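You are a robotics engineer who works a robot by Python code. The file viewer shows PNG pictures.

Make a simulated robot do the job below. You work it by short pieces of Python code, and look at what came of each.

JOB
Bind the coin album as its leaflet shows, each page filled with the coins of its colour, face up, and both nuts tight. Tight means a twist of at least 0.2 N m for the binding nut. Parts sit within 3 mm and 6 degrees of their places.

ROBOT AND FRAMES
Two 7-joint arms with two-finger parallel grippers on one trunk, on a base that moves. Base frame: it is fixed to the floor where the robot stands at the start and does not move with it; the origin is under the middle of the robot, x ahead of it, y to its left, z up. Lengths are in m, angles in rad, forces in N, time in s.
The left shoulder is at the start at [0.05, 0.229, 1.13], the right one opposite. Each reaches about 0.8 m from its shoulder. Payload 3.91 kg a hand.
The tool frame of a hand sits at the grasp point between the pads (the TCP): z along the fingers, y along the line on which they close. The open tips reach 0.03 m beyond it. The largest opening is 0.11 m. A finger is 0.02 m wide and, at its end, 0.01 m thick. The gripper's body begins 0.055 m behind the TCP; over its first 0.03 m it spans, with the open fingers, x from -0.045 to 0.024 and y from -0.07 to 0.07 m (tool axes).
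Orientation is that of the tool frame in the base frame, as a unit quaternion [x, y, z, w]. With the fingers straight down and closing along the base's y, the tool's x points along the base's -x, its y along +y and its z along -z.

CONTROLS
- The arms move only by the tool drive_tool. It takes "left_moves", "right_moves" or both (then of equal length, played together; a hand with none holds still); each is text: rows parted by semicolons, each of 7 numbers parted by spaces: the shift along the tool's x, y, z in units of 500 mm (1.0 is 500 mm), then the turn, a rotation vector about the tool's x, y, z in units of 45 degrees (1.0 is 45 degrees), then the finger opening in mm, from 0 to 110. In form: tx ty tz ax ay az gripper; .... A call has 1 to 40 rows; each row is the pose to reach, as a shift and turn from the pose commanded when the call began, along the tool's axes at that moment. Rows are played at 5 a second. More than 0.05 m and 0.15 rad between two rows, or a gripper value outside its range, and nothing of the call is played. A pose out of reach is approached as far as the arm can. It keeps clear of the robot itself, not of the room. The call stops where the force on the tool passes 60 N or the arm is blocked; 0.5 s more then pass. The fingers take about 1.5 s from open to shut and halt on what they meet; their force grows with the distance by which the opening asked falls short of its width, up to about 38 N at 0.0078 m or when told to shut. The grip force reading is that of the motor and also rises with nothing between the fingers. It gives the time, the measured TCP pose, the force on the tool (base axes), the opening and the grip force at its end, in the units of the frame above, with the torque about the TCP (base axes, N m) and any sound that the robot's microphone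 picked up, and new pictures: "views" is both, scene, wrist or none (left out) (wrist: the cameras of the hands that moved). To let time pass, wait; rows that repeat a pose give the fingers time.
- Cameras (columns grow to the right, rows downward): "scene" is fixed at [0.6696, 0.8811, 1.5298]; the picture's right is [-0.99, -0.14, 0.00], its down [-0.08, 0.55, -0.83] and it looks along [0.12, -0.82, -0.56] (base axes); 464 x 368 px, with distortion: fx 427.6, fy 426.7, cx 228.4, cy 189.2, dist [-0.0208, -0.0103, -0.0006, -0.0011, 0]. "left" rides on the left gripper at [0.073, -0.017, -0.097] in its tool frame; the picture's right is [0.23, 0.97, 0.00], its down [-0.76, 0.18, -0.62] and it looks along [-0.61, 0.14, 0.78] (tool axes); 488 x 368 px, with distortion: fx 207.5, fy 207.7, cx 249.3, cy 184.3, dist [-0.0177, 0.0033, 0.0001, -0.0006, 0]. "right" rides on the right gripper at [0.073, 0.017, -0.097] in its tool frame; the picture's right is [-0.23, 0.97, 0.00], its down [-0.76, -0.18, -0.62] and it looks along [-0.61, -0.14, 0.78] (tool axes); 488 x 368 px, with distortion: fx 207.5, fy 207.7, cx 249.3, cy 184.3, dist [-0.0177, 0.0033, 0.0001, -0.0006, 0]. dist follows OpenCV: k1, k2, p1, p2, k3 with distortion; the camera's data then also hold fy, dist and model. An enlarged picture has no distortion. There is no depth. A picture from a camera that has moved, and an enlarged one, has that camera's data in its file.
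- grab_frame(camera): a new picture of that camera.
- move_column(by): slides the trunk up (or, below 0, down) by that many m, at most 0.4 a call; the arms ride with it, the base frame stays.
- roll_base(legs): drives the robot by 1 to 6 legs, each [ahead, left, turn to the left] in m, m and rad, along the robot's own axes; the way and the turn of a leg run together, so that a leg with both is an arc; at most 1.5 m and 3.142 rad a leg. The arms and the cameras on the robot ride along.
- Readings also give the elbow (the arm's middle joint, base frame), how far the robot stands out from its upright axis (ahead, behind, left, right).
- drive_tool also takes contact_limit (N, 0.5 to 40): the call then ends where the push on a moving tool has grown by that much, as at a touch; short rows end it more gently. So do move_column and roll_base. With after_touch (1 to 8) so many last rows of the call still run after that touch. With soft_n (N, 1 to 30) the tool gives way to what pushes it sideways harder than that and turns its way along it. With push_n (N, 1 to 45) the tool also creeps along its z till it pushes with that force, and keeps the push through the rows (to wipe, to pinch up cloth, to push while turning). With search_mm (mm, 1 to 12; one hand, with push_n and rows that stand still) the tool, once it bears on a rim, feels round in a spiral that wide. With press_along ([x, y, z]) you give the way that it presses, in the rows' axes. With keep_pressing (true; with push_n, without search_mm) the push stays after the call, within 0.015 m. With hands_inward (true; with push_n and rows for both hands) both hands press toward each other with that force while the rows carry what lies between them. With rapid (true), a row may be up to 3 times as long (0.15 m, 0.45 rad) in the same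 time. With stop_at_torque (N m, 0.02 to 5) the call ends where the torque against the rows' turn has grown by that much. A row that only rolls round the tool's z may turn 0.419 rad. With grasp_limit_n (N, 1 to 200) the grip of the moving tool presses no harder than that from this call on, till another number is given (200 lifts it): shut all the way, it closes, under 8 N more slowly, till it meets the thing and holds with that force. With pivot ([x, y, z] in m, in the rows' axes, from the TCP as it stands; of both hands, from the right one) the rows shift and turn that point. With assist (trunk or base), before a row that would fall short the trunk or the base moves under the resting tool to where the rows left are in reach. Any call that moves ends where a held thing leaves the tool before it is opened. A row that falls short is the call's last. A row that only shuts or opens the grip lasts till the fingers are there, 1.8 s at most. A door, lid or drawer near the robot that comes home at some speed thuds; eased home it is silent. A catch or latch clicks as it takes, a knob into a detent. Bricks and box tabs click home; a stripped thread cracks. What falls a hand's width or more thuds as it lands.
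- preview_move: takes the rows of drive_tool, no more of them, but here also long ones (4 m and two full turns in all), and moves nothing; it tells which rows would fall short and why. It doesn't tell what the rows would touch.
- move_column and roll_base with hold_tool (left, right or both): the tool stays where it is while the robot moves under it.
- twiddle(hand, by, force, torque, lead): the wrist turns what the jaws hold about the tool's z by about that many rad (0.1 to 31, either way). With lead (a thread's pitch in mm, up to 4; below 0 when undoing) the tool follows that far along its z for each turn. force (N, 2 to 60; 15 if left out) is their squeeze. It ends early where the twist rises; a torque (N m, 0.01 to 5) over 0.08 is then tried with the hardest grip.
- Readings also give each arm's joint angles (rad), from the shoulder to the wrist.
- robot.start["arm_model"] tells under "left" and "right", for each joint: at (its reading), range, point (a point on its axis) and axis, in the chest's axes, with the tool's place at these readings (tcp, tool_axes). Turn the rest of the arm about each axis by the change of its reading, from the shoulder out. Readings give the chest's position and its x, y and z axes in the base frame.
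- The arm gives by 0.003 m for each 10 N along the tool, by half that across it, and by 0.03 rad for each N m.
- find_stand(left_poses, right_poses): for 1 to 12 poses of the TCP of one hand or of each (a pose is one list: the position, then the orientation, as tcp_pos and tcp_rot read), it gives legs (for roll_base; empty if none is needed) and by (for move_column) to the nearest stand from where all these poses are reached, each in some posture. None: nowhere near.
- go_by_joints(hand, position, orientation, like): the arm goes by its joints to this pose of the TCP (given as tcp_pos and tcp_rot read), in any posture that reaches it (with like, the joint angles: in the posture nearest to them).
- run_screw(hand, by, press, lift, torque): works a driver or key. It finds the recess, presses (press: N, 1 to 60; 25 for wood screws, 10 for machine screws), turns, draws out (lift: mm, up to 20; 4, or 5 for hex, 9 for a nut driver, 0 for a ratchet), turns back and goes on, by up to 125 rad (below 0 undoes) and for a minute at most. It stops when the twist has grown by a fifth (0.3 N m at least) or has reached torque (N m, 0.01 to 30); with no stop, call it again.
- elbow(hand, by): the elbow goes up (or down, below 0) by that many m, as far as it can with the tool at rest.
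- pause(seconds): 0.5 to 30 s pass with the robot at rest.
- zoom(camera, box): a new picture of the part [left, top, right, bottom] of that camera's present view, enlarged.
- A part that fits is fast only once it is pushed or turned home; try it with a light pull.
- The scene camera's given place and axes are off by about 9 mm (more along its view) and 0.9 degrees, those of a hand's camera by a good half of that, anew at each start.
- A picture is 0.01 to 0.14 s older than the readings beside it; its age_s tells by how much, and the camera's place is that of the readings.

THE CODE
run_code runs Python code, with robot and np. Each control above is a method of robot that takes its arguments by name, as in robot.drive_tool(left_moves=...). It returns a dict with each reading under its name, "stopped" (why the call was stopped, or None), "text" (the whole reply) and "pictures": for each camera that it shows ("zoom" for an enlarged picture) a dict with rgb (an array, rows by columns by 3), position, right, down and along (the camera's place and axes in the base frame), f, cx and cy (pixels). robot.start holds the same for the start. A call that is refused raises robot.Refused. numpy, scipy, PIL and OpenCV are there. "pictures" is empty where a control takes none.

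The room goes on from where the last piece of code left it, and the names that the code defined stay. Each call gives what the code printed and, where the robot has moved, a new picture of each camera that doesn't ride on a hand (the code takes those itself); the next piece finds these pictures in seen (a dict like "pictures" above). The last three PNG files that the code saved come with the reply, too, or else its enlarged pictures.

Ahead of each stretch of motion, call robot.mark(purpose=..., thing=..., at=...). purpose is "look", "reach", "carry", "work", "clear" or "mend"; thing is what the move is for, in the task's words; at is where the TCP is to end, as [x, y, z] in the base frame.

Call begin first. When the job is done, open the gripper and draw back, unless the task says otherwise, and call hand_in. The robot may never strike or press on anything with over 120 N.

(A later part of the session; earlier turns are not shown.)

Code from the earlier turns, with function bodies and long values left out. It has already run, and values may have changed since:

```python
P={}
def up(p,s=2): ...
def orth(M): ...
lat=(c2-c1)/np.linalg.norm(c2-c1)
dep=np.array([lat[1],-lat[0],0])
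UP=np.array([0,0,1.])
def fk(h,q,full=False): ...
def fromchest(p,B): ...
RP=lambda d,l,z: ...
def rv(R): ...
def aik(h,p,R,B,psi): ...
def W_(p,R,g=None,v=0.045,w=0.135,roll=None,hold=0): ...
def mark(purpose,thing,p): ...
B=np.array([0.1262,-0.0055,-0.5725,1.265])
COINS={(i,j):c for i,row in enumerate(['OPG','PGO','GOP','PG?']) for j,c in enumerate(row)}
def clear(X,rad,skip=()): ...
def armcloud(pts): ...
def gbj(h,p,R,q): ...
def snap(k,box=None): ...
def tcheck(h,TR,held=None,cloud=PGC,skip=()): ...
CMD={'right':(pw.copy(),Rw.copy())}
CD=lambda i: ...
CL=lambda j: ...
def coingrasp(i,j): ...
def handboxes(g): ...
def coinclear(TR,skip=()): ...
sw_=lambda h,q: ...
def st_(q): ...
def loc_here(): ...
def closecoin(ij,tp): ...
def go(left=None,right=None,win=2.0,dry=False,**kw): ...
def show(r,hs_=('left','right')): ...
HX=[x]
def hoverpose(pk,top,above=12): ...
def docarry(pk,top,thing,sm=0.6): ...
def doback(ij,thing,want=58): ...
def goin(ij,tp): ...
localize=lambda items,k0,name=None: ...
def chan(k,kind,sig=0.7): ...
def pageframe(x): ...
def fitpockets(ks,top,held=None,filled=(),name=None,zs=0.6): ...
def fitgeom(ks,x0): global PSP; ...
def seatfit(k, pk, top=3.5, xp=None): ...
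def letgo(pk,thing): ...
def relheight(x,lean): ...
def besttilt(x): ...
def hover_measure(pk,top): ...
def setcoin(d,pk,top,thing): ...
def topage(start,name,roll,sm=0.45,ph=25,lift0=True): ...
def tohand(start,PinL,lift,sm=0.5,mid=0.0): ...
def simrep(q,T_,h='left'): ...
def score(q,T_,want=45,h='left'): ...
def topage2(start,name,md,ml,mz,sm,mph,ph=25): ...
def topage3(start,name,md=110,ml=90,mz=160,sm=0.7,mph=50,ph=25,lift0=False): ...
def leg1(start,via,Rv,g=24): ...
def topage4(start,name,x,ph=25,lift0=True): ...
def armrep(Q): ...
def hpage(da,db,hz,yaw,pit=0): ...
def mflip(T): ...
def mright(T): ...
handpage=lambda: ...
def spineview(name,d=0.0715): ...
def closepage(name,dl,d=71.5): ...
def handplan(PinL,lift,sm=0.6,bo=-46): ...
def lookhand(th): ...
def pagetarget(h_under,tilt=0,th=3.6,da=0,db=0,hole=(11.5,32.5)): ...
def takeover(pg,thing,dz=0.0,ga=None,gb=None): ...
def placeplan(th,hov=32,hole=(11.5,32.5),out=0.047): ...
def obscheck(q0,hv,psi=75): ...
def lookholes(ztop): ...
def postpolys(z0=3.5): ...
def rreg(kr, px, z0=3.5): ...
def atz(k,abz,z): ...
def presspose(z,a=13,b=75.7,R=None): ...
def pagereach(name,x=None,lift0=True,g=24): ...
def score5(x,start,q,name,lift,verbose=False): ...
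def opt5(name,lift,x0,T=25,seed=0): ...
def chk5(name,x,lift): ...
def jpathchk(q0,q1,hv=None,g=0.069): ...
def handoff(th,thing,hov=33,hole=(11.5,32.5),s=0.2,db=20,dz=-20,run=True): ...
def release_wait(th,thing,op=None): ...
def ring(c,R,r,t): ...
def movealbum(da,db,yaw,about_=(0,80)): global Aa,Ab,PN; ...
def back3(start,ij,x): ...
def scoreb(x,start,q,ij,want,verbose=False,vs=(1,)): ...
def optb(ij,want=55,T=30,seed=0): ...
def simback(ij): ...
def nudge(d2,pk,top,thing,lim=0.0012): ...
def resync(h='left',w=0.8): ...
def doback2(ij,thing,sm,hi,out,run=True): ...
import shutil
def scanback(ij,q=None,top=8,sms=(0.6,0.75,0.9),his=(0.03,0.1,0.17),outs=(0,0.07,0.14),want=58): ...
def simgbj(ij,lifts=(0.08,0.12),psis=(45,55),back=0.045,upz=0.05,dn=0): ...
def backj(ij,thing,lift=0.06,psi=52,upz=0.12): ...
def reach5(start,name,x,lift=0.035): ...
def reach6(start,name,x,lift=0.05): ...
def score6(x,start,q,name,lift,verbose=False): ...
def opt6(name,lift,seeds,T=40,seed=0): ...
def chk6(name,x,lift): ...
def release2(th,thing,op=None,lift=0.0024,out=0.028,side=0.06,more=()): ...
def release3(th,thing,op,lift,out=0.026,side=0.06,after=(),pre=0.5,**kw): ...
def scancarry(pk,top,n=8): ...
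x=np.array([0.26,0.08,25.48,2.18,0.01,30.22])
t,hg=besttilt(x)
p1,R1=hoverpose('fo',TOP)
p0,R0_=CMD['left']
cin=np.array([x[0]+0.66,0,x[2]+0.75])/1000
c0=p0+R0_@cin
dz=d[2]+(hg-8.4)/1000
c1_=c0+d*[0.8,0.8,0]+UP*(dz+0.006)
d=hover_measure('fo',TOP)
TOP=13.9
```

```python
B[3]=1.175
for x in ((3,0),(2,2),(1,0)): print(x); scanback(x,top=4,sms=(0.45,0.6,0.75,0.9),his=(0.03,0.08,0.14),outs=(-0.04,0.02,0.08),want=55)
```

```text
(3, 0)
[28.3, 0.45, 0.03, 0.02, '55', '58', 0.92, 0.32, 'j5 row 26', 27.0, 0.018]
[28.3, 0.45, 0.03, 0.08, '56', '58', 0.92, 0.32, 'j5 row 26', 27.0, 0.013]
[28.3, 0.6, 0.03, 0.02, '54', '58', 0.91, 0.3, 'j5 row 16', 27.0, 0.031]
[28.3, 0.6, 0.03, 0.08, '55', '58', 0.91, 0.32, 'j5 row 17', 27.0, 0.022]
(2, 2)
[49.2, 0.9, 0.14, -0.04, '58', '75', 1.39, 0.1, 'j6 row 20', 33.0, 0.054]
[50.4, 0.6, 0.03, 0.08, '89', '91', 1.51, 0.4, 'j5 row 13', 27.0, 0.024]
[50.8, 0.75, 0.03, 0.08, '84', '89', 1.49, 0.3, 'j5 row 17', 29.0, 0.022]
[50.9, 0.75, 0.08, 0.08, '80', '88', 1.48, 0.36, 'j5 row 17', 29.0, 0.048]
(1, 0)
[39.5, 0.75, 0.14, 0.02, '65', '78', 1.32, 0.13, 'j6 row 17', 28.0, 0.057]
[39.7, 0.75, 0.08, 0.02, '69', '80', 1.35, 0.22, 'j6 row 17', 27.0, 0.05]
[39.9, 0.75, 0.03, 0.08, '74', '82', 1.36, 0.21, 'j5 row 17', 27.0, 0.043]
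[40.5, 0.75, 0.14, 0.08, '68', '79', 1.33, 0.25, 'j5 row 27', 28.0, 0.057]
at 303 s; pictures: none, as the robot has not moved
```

```python
ij=(3,0); doback2(ij,'pink coin',0.6,0.05,0.0,run=False)
p,R=coingrasp(*ij); tcheck('left',[(p,R,70)],skip=tuple(COINS)); print(coinclear([(p,R,70),(p,R,70)],skip=(ij,)))
q=aik('left',p,R,B,55)[0]; print(clear(armcloud(fromchest(fk('left',q,True)[2],B)),0.05))
```

```text
27 rows; every row is in reach
left hand (0.029, 'table', 0) wrist (0.12, 'board', 26)
(np.float64(0.016), (3, 0), 'box', 1, 'row', 26.0) 74
    swivel 44 marg 0.24(j5) q2max 0.76 q6min 1.14 [ 0.51  0.71 -0.29  1.65 -2.62  1.14  0.38]
    swivel 57 marg 0.31(j5) q2max 0.91 q6min 1.05 [ 0.6   0.86 -0.51  1.65 -2.55  1.05  0.55]
arm (0.086, (1, 0)) step [0.06 0.06 0.07 0.06 0.03 0.07 0.13]
left hand (0.021, 'board', 0) wrist (0.089, 'board', 0)
(np.float64(0.0169), (1, 0), 'box', 5, 'row', 1.0)
(0.062, (1, 0))
at 303 s; pictures: scene
```

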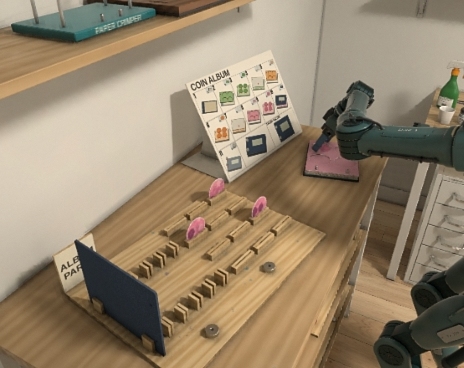

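```python
tp=doback2(ij,'pink coin',0.6,0.05,0.0)
snap('s_c30',[170,150,320,270]); up(P['s_c30']).save('b.png')
```

```text
27 rows; every row is in reach
left hand (0.029, 'table', 0) wrist (0.12, 'board', 26)
(np.float64(0.016), (3, 0), 'box', 1, 'row', 26.0) 74
    swivel 44 marg 0.24(j5) q2max 0.76 q6min 1.14 [ 0.51  0.71 -0.29  1.65 -2.62  1.14  0.38]
    swivel 57 marg 0.31(j5) q2max 0.91 q6min 1.05 [ 0.6   0.86 -0.51  1.65 -2.55  1.05  0.55]
arm (0.086, (1, 0)) step [0.06 0.06 0.07 0.06 0.03 0.07 0.13]
t 309.0 stopped None chest z 1.174
  left [0.8312, -0.0202, 0.9491] F [-0.2, 0.5, 0.6] T [0.02, 0.0, 0.01] w 0.0707 gf 0.0 q [0.593, 0.867, -0.501, 1.674, -2.552, 1.066, 0.55] swivel 57
  left rows 27, miss mm [-0.8  2.9  1.6] deg [ 0.25 -0.05  0.38]
[0.5257, 0.2821, 1.0099]
loc [ 1.6 -1.   2. ] [-0.  0.  0.] n 140 med 0.22 inl 138
true-cmd [-0.5  0.5  0.1] [0.25 0.08 0.38]
at 309 s; pictures: scene, a.png, b.png
```

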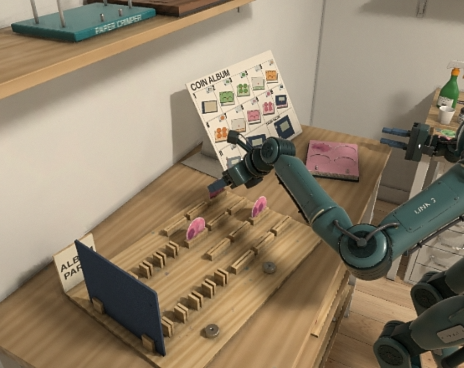

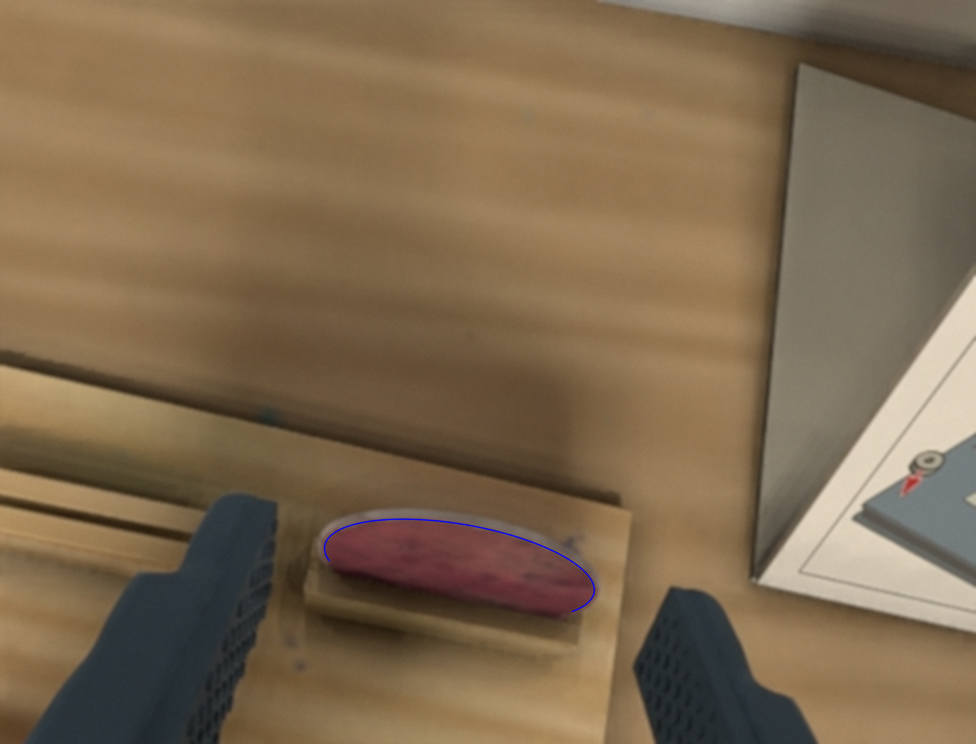

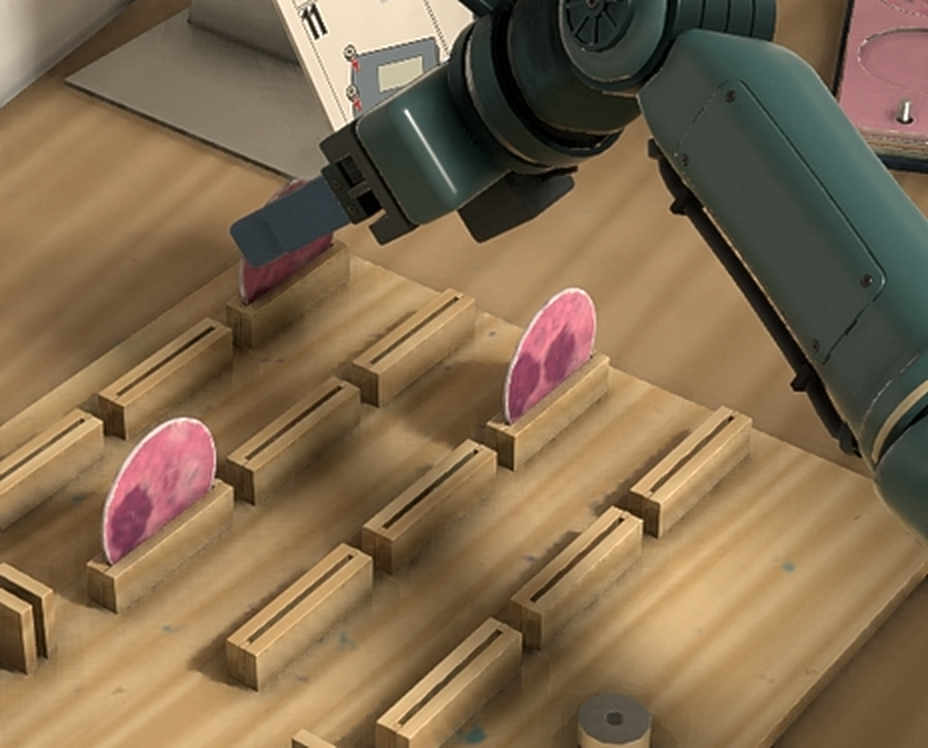

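```python
goin(ij,tp); shutil.copy('a.png','b.png')
assert 21<HX[0][2]<27 and -1<HX[0][3]<3.5
d=docarry('fs',TOP,'pink coin')
```

```text
t 310.5 stopped None chest z 1.174
  left [0.8432, -0.0281, 0.9173] F [-0.2, -0.1, 0.3] T [0.0, 0.02, -0.02] w 0.0707 gf 0.0 q [0.59, 0.815, -0.525, 1.567, -2.578, 0.974, 0.517] swivel 56
  left rows 5, miss mm [-2.   2.7  2.1] deg [-0.05 -0.12 -0.18]
loc [ 1.1 -2.3  3.2] [-0. -0. -0.] n 139 med 0.34 inl 127
true-cmd [-0.1  0.3 -0.4] [ 0.01 -0.13 -0.18]
t 311.6 stopped None chest z 1.174
  left [0.8432, -0.0279, 0.9173] F [-0.4, 0.1, 0.4] T [-0.01, 0.01, -0.05] w 0.0624 gf 10.6 q [0.592, 0.813, -0.527, 1.566, -2.58, 0.976, 0.515] swivel 56
held [ 0.11  0.11 23.38  0.82  0.13 30.26] {'n': 70, 'med': 0.51, 'inl': 54}
28 rows; every row is in reach
['76', '79'] (np.float64(0.0199), (1, 0), 'box', 5, 'row', 0.0) 132 0.093
t 317.6 stopped None chest z 1.174
  left [0.5765, -0.2807, 0.926] F [0.4, -0.4, 0.2] T [0.0, 0.04, 0.01] w 0.0624 gf 10.5 q [1.307, 0.257, -1.464, 1.541, -2.218, 1.508, -1.787] swivel 78
  left rows 28, miss mm [-2.6  2.   1. ] deg [-0.25  0.18 -0.21]
held [-0.76  0.12 24.37  1.    0.26 30.21] {'n': 120, 'med': 0.31, 'inl': 104}
pockets [109.86  75.6   14.4    0.28  33.51  -0.01   0.  ] n 229 med 0.32
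delta [ -1.43   1.67 -12.54] hgt 10.6 tilt 18.9 low edge -0.5
at 318 s; pictures: scene, b.png, a.png
```

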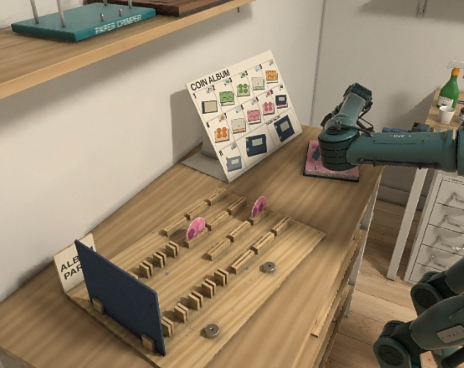

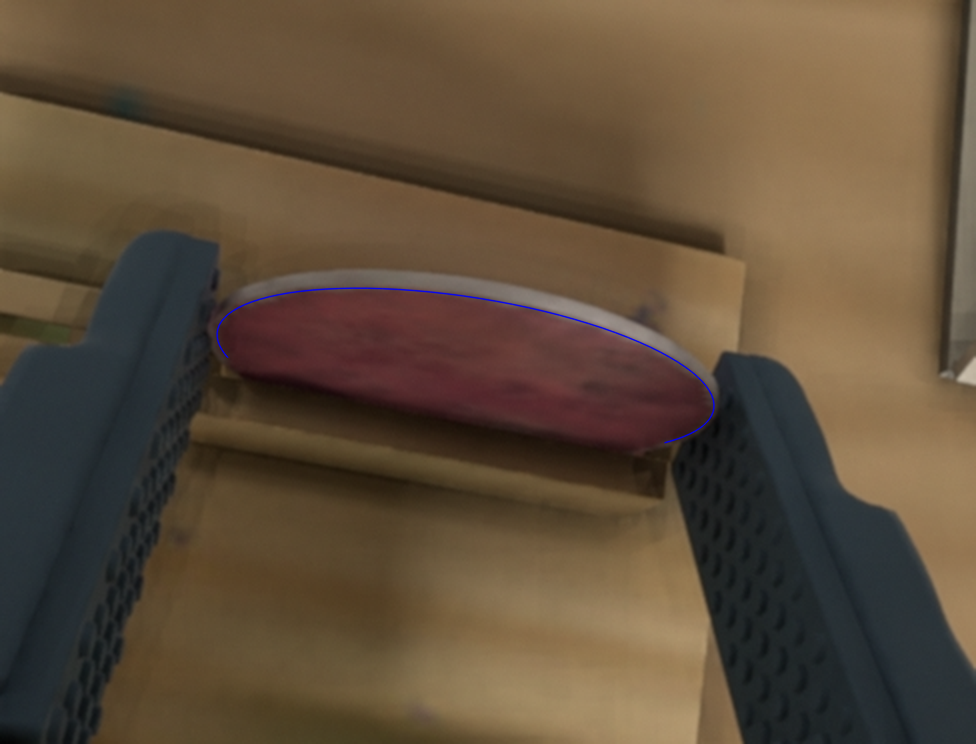

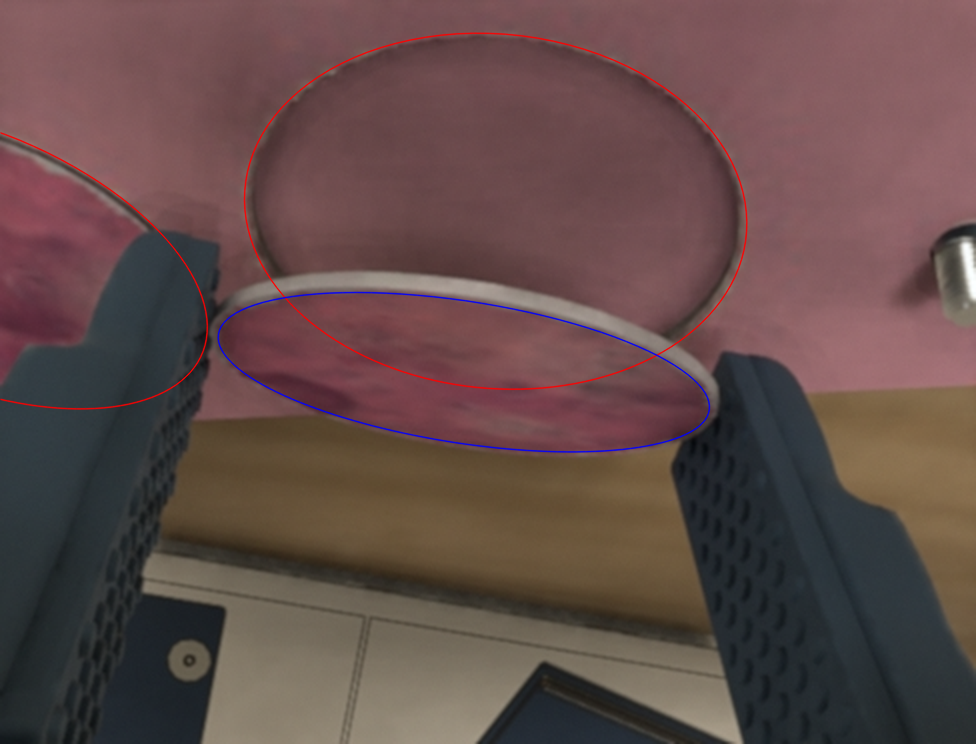

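```python
d2=setcoin(d*[0.9,0.9,1],'fs',TOP,'pink coin')
```

```text
t 318.8 stopped None chest z 1.1744
  left [0.5773, -0.2797, 0.9137] F [-0.3, -0.1, -0.4] T [0.02, 0.02, 0.02] w 0.0624 gf 10.2 q [1.274, 0.258, -1.459, 1.532, -2.25, 1.497, -1.794] swivel 77
  left rows 4, miss mm [-3.7  2.   2.4] deg [-0.22  0.17 -0.25]
held [-0.75  0.16 24.27  0.84  0.27 30.21] {'n': 120, 'med': 0.32, 'inl': 105}
pockets [109.92  75.3   14.67   0.31  33.43  -0.02  -0.  ] n 186 med 0.26
delta [-0.15  0.96 -1.09] hgt 10.7 tilt 18.8 low edge -0.3
t 319.6 stopped None chest z 1.1744
  left [0.5774, -0.2796, 0.9136] F [0.0, 0.0, 0.0] T [0.04, 0.0, -0.01] w 0.0704 gf 0.0 q [1.274, 0.258, -1.459, 1.532, -2.25, 1.497, -1.794] swivel 77
at 320 s; pictures: scene, a.png, b.png
```

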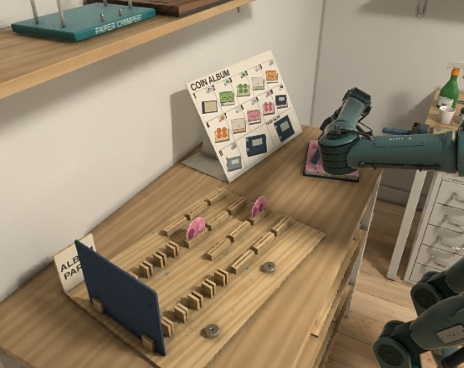

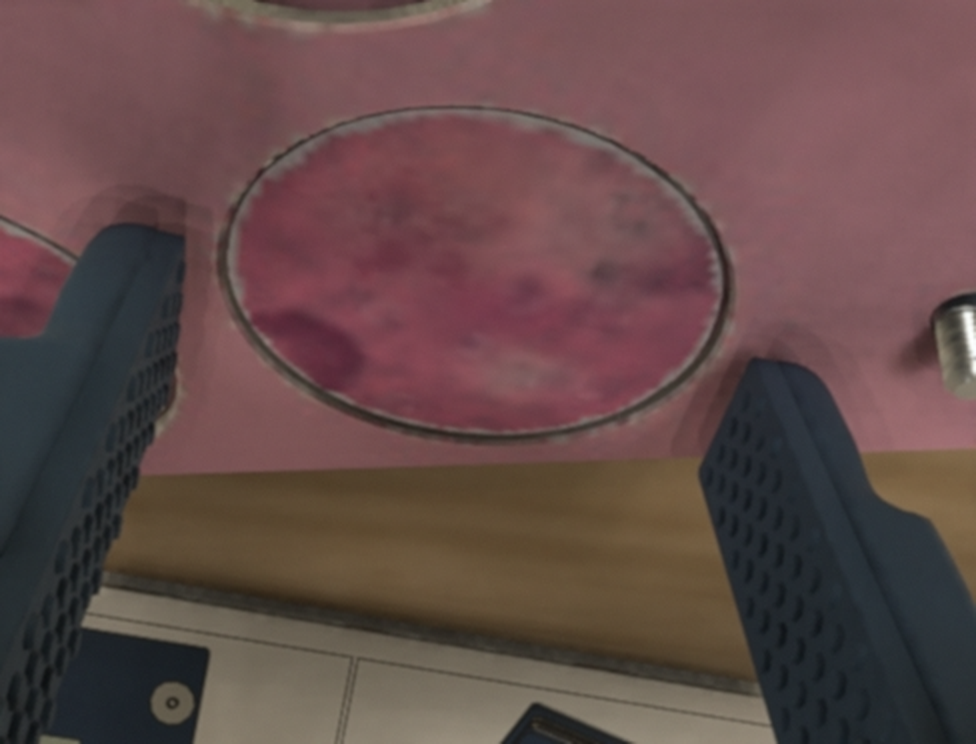

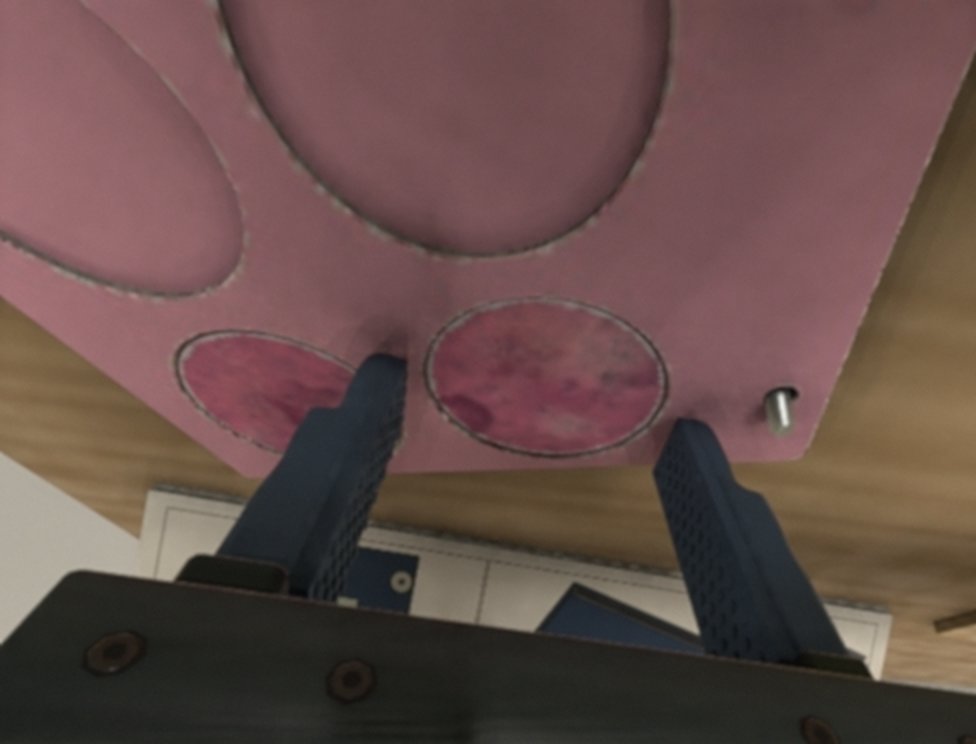

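```python
for x in ((2,2),(1,0)): print(x); scanback(x,top=4,sms=(0.6,0.75,0.9,1.0),his=(0.03,0.09,0.15),outs=(-0.04,0.02,0.08),want=55)
simgbj((1,0),lifts=(0.06,),psis=(44,50),back=0,upz=0.11); simgbj((2,2),lifts=(0.06,0.1),psis=(44,50),back=0.02,upz=0.11)
```

```text
(2, 2)
[51.8, 0.75, 0.03, 0.08, '91', '93', 1.51, 0.41, 'j5 row 17', 28.0, 0.042]
[52.0, 0.6, 0.03, 0.08, '94', '94F', 1.52, 0.41, 'j6 row 3', 27.0, 0.035]
[52.8, 0.6, 0.03, 0.02, '94F', '95F', 1.53, 0.4, 'j6 row 6', 27.0, 0.026]
[52.9, 0.75, 0.03, 0.02, '92', '94', 1.53, 0.39, 'j6 row 7', 28.0, 0.028]
(1, 0)
[43.8, 0.75, 0.03, 0.08, '83', '86', 1.41, 0.24, 'j5 row 26', 27.0, 0.041]
[44.6, 0.75, 0.03, 0.02, '84', '87', 1.42, 0.23, 'j5 row 26', 27.0, 0.041]
[45.0, 0.75, 0.09, 0.08, '83', '86', 1.41, 0.24, 'j5 row 26', 27.0, 0.049]
[45.3, 0.6, 0.03, 0.08, '86', '88', 1.43, 0.23, 'j5 row 26', 27.0, 0.017]
(1, 0) 0.06 44 [ 0.24  0.81  0.06  2.19 -2.51  1.48  0.46]
left hand (0.057, (1, 0), np.float64(0.87)) arm (0.074, 'table', np.float64(0.67)) dev 0.026 len 0.36
   z [0.971, 0.97, 0.972, 0.975, 0.978, 0.981, 0.984, 0.989, 0.997, 1.009, 1.025] gap 149 lowest over album 65.0
(1, 0) 0.06 50 [ 0.23  0.91  0.01  2.19 -2.48  1.42  0.54]
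left hand (0.051, (1, 0), np.float64(0.83)) arm (0.083, 'table', np.float64(0.63)) dev 0.032 len 0.36
   z [0.971, 0.968, 0.968, 0.968, 0.969, 0.971, 0.975, 0.981, 0.991, 1.006, 1.025] gap 149 lowest over album 58.0
(2, 2) 0.06 44 [ 0.3   0.96  0.23  1.69 -2.21  1.27  0.03]
left hand (0.05, (1, 0), np.float64(0.73)) arm (0.095, 'table', np.float64(0.63)) dev 0.065 len 0.54
   z [0.971, 0.972, 0.972, 0.973, 0.972, 0.972, 0.974, 0.979, 0.991, 1.01, 1.038] gap 149 lowest over album 63.0
(2, 2) 0.06 50 [ 0.27  1.04  0.19  1.69 -2.16  1.21  0.08]
left hand (0.039, (1, 0), np.float64(0.73)) arm (0.095, (1, 0), np.float64(0.63)) dev 0.068 len 0.54
   z [0.971, 0.968, 0.966, 0.963, 0.961, 0.96, 0.961, 0.969, 0.983, 1.006, 1.038] gap 149 lowest over album 55.0
(2, 2) 0.1 44 [ 0.3   0.96  0.23  1.69 -2.21  1.27  0.03]
left hand (0.058, (1, 0), np.float64(0.73)) arm (0.098, 'table', np.float64(0.63)) dev 0.068 len 0.54
   z [1.011, 1.008, 1.006, 1.002, 0.997, 0.993, 0.99, 0.992, 0.999, 1.014, 1.038] gap 167 lowest over album 92.0
(2, 2) 0.1 50 [ 0.27  1.04  0.19  1.69 -2.16  1.21  0.08]
left hand (0.048, (1, 0), np.float64(0.73)) arm (0.103, 'table', np.float64(0.6)) dev 0.071 len 0.54
   z [1.011, 1.005, 0.999, 0.993, 0.986, 0.981, 0.978, 0.981, 0.991, 1.01, 1.038] gap 167 lowest over album 84.0
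at 320 s; pictures: none, as the robot has not moved
```

```python
def backj2(ij,thing,lift=0.06,psi=44,back=0.035,upz=0.07,run=True):
    p,R=coingrasp(*ij); pj=p-R[:,2]*back+UP*upz; p0,R0_=CMD['left']
    simgbj(ij,(lift,),(psi,),back,upz)
    if not run: return
    mark('reach',thing,p)
    r=go(left=[W_(p0+UP*lift,R0_,70,v=0.03)],win=1)
    q1=aik('left',pj,R,B,psi)[0]; r=gbj('left',pj,R,q1); CMD['left']=(pj,R)
    return loc_here()
ij=(2,2); backj2(ij,'pink coin',lift=0.075,run=False)
```

```text
(2, 2) 0.075 44 [ 0.18  0.91  0.3   1.72 -2.23  1.23  0.01]
left hand (0.029, (2, 2), np.float64(0.87)) arm (0.084, 'table', np.float64(0.6)) dev 0.066 len 0.53
   z [0.986, 0.983, 0.98, 0.976, 0.971, 0.966, 0.963, 0.963, 0.969, 0.984, 1.008] gap 155 lowest over album 66.0
at 320 s; pictures: none, as the robot has not moved
```

```python
simgbj(ij,(0.075,),(56,),0.025,0.095)
tp=backj2(ij,'pink coin',lift=0.075,back=0.025,upz=0.095)
```

```text
(2, 2) 0.075 56 [ 0.19  1.09  0.17  1.7  -2.12  1.12  0.12]
left hand (0.026, (1, 0), np.float64(0.73)) arm (0.082, (1, 0), np.float64(0.63)) dev 0.075 len 0.54
   z [0.986, 0.978, 0.97, 0.962, 0.955, 0.95, 0.949, 0.955, 0.969, 0.993, 1.027] gap 155 lowest over album 55.0
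(2, 2) 0.075 44 [ 0.25  0.94  0.26  1.7  -2.22  1.25  0.02]
left hand (0.045, (2, 2), np.float64(0.87)) arm (0.091, 'table', np.float64(0.63)) dev 0.066 len 0.53
   z [0.986, 0.984, 0.983, 0.981, 0.978, 0.975, 0.973, 0.976, 0.984, 1.001, 1.027] gap 155 lowest over album 71.0
t 320.8 stopped None chest z 1.1744
  left [0.5782, -0.2796, 0.9893] F [-0.7, -0.2, 0.8] T [-0.01, 0.02, -0.02] w 0.0704 gf 0.0 q [1.398, 0.26, -1.384, 1.573, -2.133, 1.616, -1.813] swivel 77
  left rows 4, miss mm [-2.9  3.2  2.7] deg [-0.23  0.19 -0.16]
t 323.8 stopped None chest z 1.1746
  left [0.8461, 0.1543, 1.0255] F [-1.1, 0.0, 0.6] T [0.02, -0.02, -0.01] w 0.0704 gf 0.1 q [0.176, 1.121, 0.161, 1.7, -2.107, 1.098, 0.138] swivel 58
  miss mm [0.9 1.5 0.5] deg [-0.21 -0.    0.27] like [ 0.25  0.94  0.26  1.7  -2.22  1.25  0.02]
loc [ 0.7 -0.3 -0.2] [0.01 0.   0.  ] n 139 med 0.33 inl 137
true-cmd [0.4 1.2 0.8] [-0.19 -0.11  0.27]
at 324 s; pictures: scene, a.png
```

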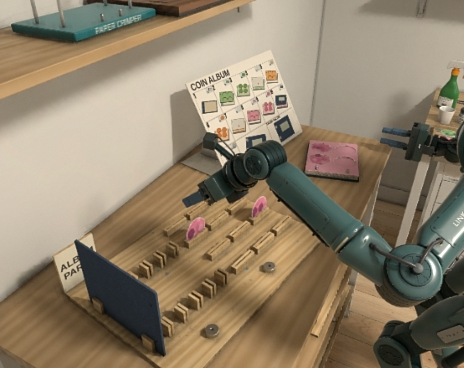

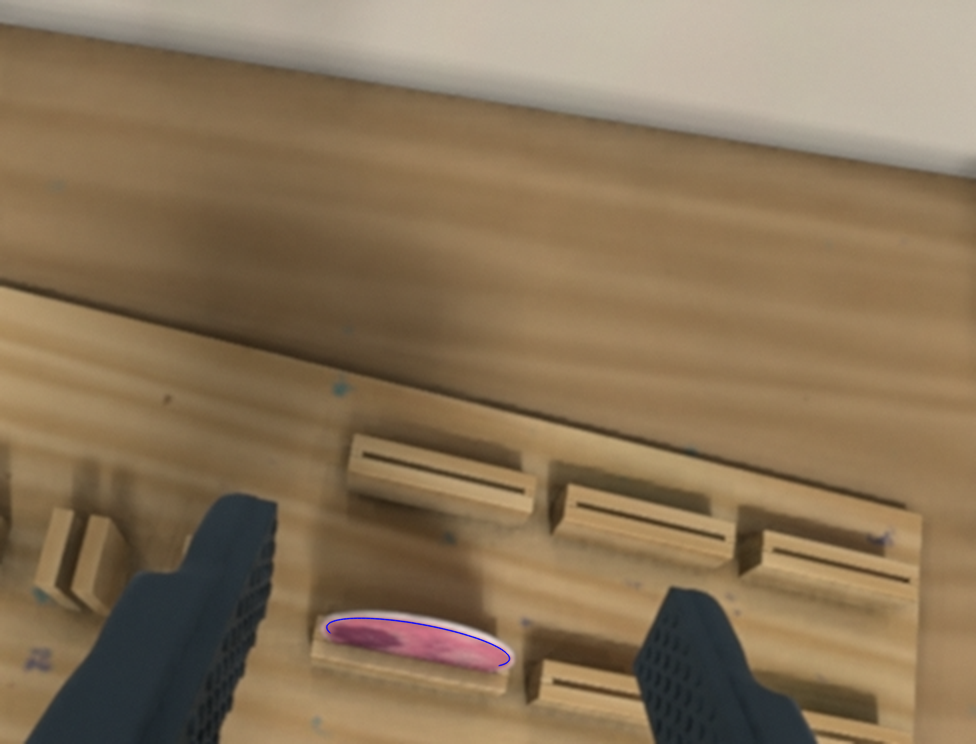

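```python
goin(ij,tp); shutil.copy('a.png','b.png')
assert 21<HX[0][2]<27 and -1<HX[0][3]<3.5
d=docarry('no',TOP,'pink coin')
```

```text
t 326.2 stopped None chest z 1.1746
  left [0.8631, 0.1435, 0.9147] F [0.2, -0.1, 0.3] T [-0.02, -0.01, 0.01] w 0.0704 gf 0.0 q [0.152, 0.962, 0.033, 1.539, -2.22, 0.876, 0.044] swivel 57
  left rows 11, miss mm [-0.5 -0.2 -0.5] deg [-0.06 -0.06  0.13]
loc [-0.5 -1.2  2.7] [0.01 0.   0.  ] n 140 med 0.37 inl 122
true-cmd [ 1.3 -0.1 -3. ] [-0.03 -0.09  0.13]
t 327.5 stopped None chest z 1.1746
  left [0.8599, 0.1447, 0.9182] F [-0.5, -0.2, -0.6] T [-0.01, 0.0, -0.01] w 0.0624 gf 11.0 q [0.147, 0.97, 0.038, 1.546, -2.208, 0.88, 0.038] swivel 57
held [ 0.16  0.19 23.75  0.89  0.41 30.24] {'n': 70, 'med': 0.48, 'inl': 50}
28 rows; every row is in reach
['68', '74'] (np.float64(0.0313), (1, 0), 'box', 0, 'row', 8.5) 36 0.039
t 333.4 stopped None chest z 1.1734
  left [0.4916, -0.3533, 0.9256] F [0.2, 0.0, -0.3] T [0.02, 0.04, -0.03] w 0.0624 gf 11.3 q [1.295, -0.054, -1.477, 1.356, -2.274, 1.571, -1.679] swivel 75
  left rows 28, miss mm [-4.1  1.2  1.5] deg [-0.14  0.15 -0.18]
held [-0.33  0.09 24.42  0.58  0.3  30.22] {'n': 120, 'med': 0.35, 'inl': 107}
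pockets [110.13  75.85  15.01   0.34  33.43  -0.15   0.  ] n 222 med 0.49
delta [ -1.19   4.77 -12.28] hgt 10.5 tilt 17.9 low edge -0.1
at 333 s; pictures: scene, b.png, a.png
```

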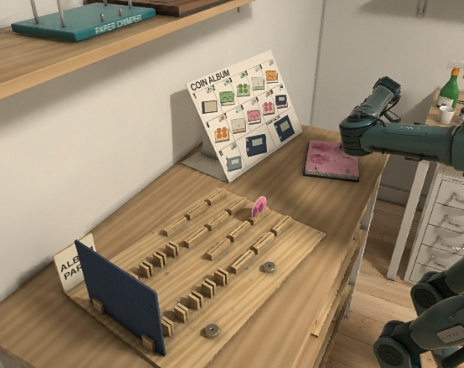

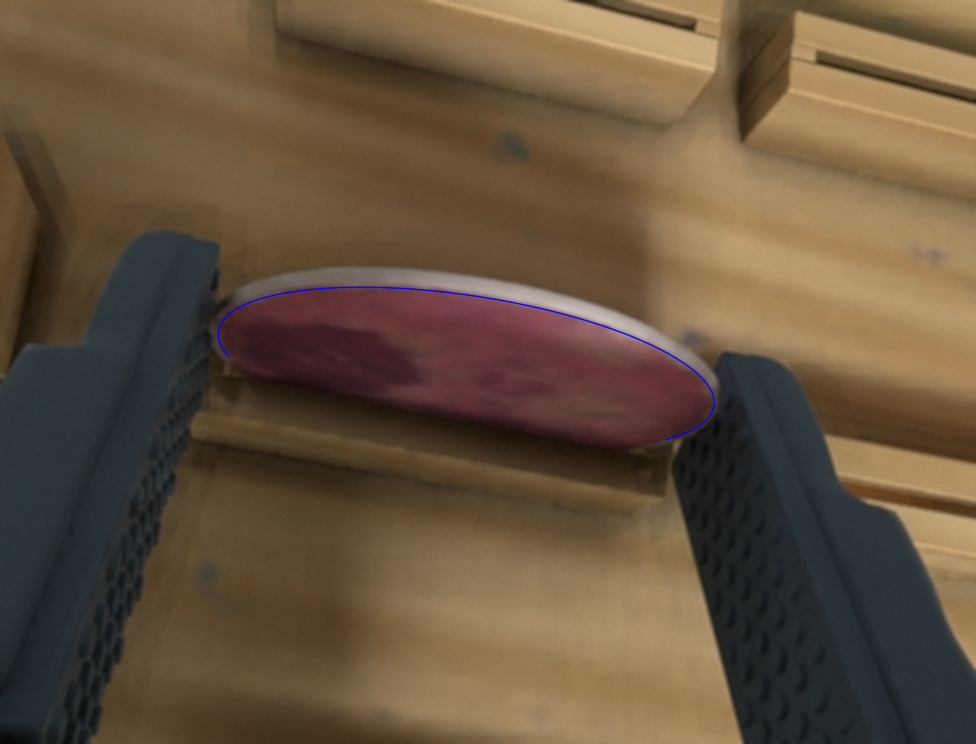

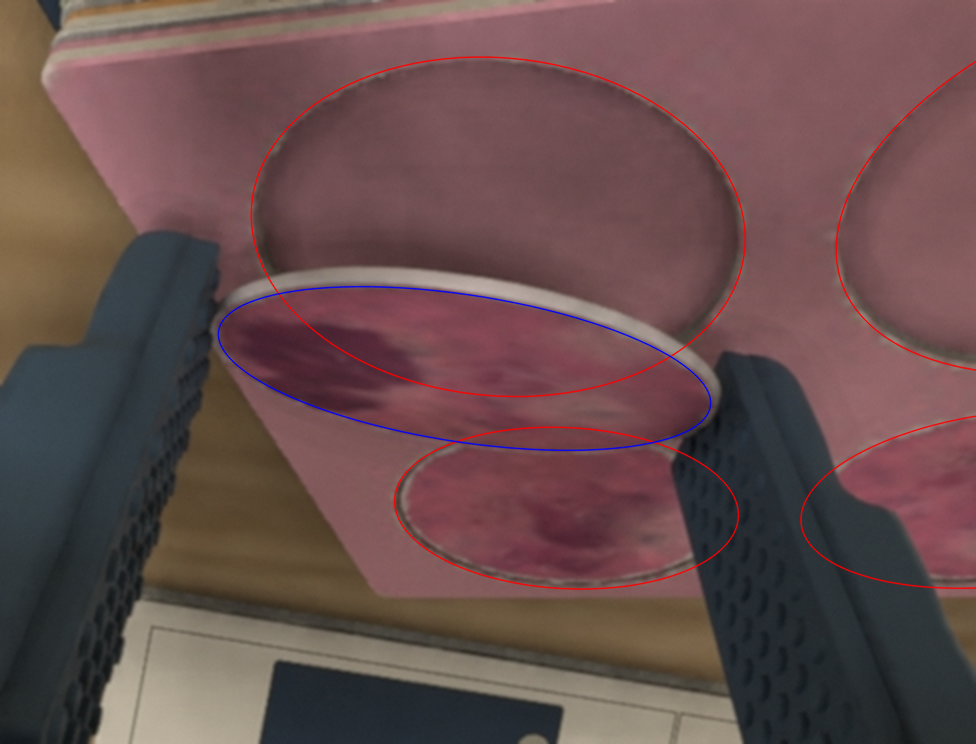

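```python
d2=setcoin(d*[1,1,1],'no',TOP,'pink coin')
```

```text
t 334.6 stopped None chest z 1.1757
  left [0.4986, -0.3514, 0.9113] F [0.5, 0.1, 0.0] T [0.0, -0.01, -0.03] w 0.0624 gf 11.0 q [1.26, -0.045, -1.473, 1.34, -2.309, 1.55, -1.698] swivel 74
  left rows 4, miss mm [-3.3  2.4  1. ] deg [-0.01  0.11 -0.18]
held [-0.37  0.08 24.49  0.55  0.27 30.22] {'n': 120, 'med': 0.47, 'inl': 103}
pockets [109.58  75.77  14.37   0.43  33.4   -0.11   0.03] n 194 med 0.52
delta [ 0.76 -0.8  -0.16] hgt 10.4 tilt 17.9 low edge -0.2
t 335.4 stopped None chest z 1.1757
  left [0.4986, -0.3513, 0.9113] F [0.2, 0.6, -0.2] T [-0.02, 0.0, 0.03] w 0.0703 gf 0.1 q [1.26, -0.045, -1.473, 1.342, -2.307, 1.55, -1.698] swivel 74
at 335 s; pictures: scene, a.png, b.png
```

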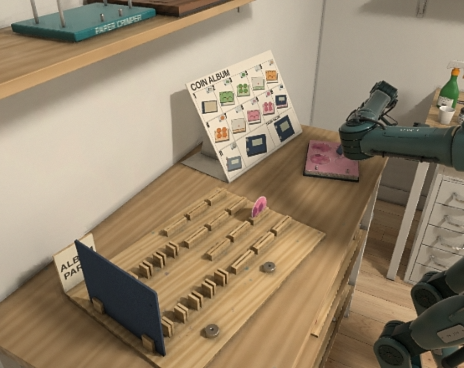

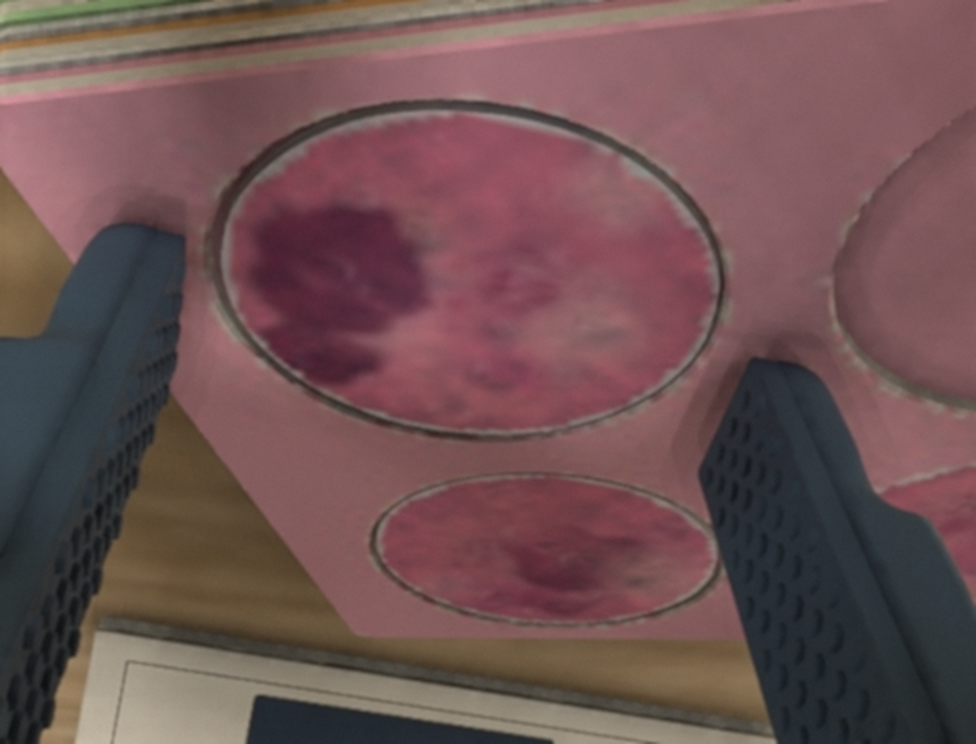

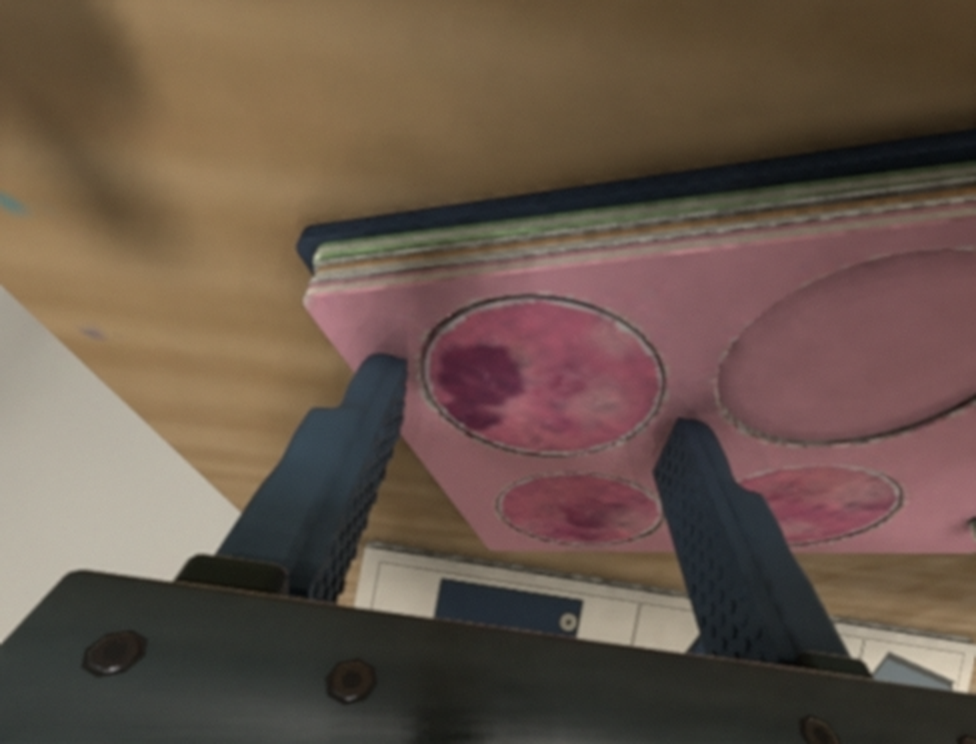

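```python
ij=(1,0); scanback(ij,top=4,sms=(0.6,0.75,0.9),his=(0.03,0.09,0.15),outs=(-0.04,0.02,0.08),want=55)
simgbj(ij,lifts=(0.06,),psis=(44,56),back=0.02,upz=0.09)
```

```text
[43.1, 0.75, 0.03, 0.08, '78', '85', 1.41, 0.23, 'j5 row 18', 27.0, 0.042]
[43.8, 0.75, 0.03, 0.02, '79', '86', 1.41, 0.21, 'j6 row 14', 27.0, 0.042]
[44.0, 0.6, 0.03, 0.08, '81', '86', 1.42, 0.24, 'j5 row 26', 27.0, 0.028]
[44.0, 0.75, 0.15, 0.08, '70', '82', 1.37, 0.16, 'j6 row 17', 28.0, 0.058]
(1, 0) 0.06 44 [ 0.16  0.81  0.11  2.24 -2.52  1.48  0.46]
left hand (0.034, (1, 0), np.float64(0.87)) arm (0.055, 'table', np.float64(0.63)) dev 0.053 len 0.47
   z [0.971, 0.967, 0.965, 0.964, 0.963, 0.962, 0.962, 0.967, 0.976, 0.994, 1.018] gap 61 lowest over album 54.0
(1, 0) 0.06 56 [ 0.14  0.99  0.03  2.24 -2.46  1.36  0.62]
left hand (0.022, (1, 0), np.float64(0.83)) arm (0.067, 'table', np.float64(0.57)) dev 0.068 len 0.48
   z [0.971, 0.962, 0.955, 0.949, 0.945, 0.942, 0.944, 0.951, 0.966, 0.989, 1.018] gap 61 lowest over album 35.0
at 335 s; pictures: none, as the robot has not moved
```

```python
tp=backj2(ij,'pink coin',lift=0.07,psi=42,back=0.02,upz=0.10)
```

```text
(1, 0) 0.07 42 [ 0.2   0.79  0.12  2.25 -2.51  1.52  0.44]
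left hand (0.047, (1, 0), np.float64(0.87)) arm (0.057, 'table', np.float64(0.63)) dev 0.052 len 0.47
   z [0.981, 0.978, 0.977, 0.977, 0.977, 0.976, 0.976, 0.98, 0.989, 1.005, 1.028] gap 65 lowest over album 67.0
t 336.7 stopped None chest z 1.1757
  left [0.4977, -0.3516, 0.9828] F [-0.7, -0.1, 0.5] T [-0.01, 0.04, 0.01] w 0.0703 gf 0.0 q [1.377, -0.045, -1.396, 1.386, -2.208, 1.662, -1.71] swivel 74
  left rows 4, miss mm [-3.5  1.5  2. ] deg [-0.04  0.17 -0.25]
t 339.9 stopped None chest z 1.1757
  left [0.7136, 0.0438, 1.0286] F [0.3, 0.2, -0.8] T [0.0, 0.02, 0.03] w 0.0703 gf 0.1 q [0.166, 1.124, -0.035, 2.253, -2.407, 1.3, 0.716] swivel 63
  miss mm [ 0.6  1.2 -0.6] deg [ 0.   -0.29  0.03] like [ 0.2   0.79  0.12  2.25 -2.51  1.52  0.44]
loc [ 1.2 -0.8 -1.4] [-0.  0.  0.] n 140 med 0.17 inl 140
true-cmd [0.6 0.5 1.1] [ 0.14 -0.25  0.03]
at 340 s; pictures: scene, a.png
```

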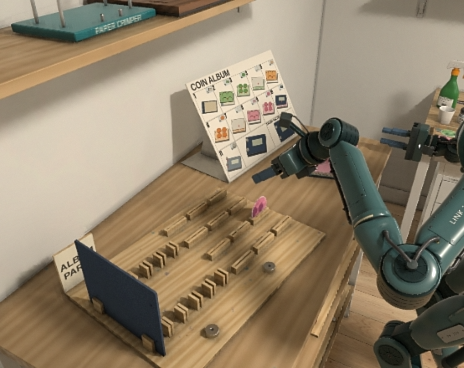

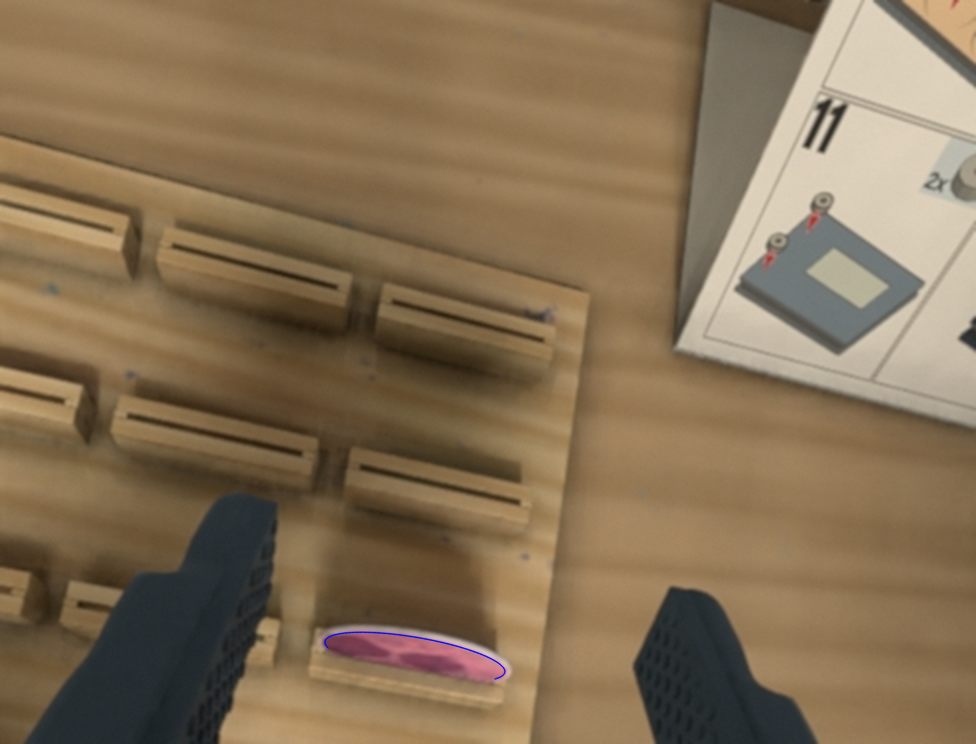

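```python
def coinclear(TR,skip=()):
    best=(9,)
    dense=[TR[0]]+[((a[0]*(1-s)+b[0]*s),orth(a[1]*(1-s)+b[1]*s),b[2]) for a,b in zip(TR[:-1],TR[1:]) for s in(0.5,1)]
    for ij in COINS:
        if ij in skip: continue
        X=ring(RP(CD(ij[0]),CL(ij[1]),32.3),np.stack([-lat,UP,-dep],1),0.0315,np.radians(np.arange(-20,201,10)))
        for n_,(p,R,g) in enumerate(dense):
            Y=(X-p)@R
            for bi,(lo,hi) in enumerate(handboxes(g/1000)):
                d=np.linalg.norm(np.maximum(0,np.maximum(np.array(lo)-Y,Y-np.array(hi))),axis=1).min()
                if d<best[0]: best=(round(d,4),ij,'box',bi,'row',n_/2)
    return best
goin(ij,tp); shutil.copy('a.png','b.png')
assert 21<HX[0][2]<27 and -1<HX[0][3]<3.5
d=docarry('ns',TOP,'pink coin')
```

```text
t 342.4 stopped None chest z 1.1737
  left [0.7256, 0.0369, 0.9154] F [-1.0, -1.3, 0.3] T [-0.01, 0.02, -0.03] w 0.0703 gf 0.0 q [0.016, 0.976, -0.162, 2.096, -2.667, 1.058, 0.695] swivel 63
  left rows 11, miss mm [ 1.   1.4 -2.6] deg [ 0.13  0.22 -0.13]
loc [ 2.  -0.9  0.9] [-0.  0. -0.] n 140 med 0.34 inl 124
true-cmd [ 1.5 -0.2 -2.9] [ 0.01  0.26 -0.13]
t 343.7 stopped None chest z 1.1737
  left [0.7239, 0.0372, 0.919] F [-0.1, 1.0, 0.4] T [0.01, -0.01, 0.0] w 0.0625 gf 11.1 q [0.012, 0.981, -0.157, 2.105, -2.663, 1.061, 0.696] swivel 63
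held [-0.01  0.38 24.68  0.98 -0.08 30.2 ] {'n': 70, 'med': 0.63, 'inl': 48}
28 rows; every row is in reach
['72', '78'] (9,) 62 0.199
t 350.0 stopped None chest z 1.1748
  left [0.5007, -0.2737, 0.9255] F [-0.2, -0.1, 0.2] T [0.01, -0.02, 0.01] w 0.0625 gf 10.4 q [1.33, 0.194, -1.559, 1.726, -2.241, 1.593, -1.531] swivel 81
  left rows 28, miss mm [-2.3  1.3  1.8] deg [0.19 0.34 0.1 ]
held [-0.35  0.26 25.11  2.01 -0.   30.19] {'n': 114, 'med': 0.45, 'inl': 95}
pockets [110.84  75.33  13.83   0.14  33.44  -0.24   0.02] n 221 med 0.34
delta [  0.09   1.94 -13.68] hgt 10.0 tilt 18.4 low edge -0.8
at 350 s; pictures: scene, b.png, a.png
```

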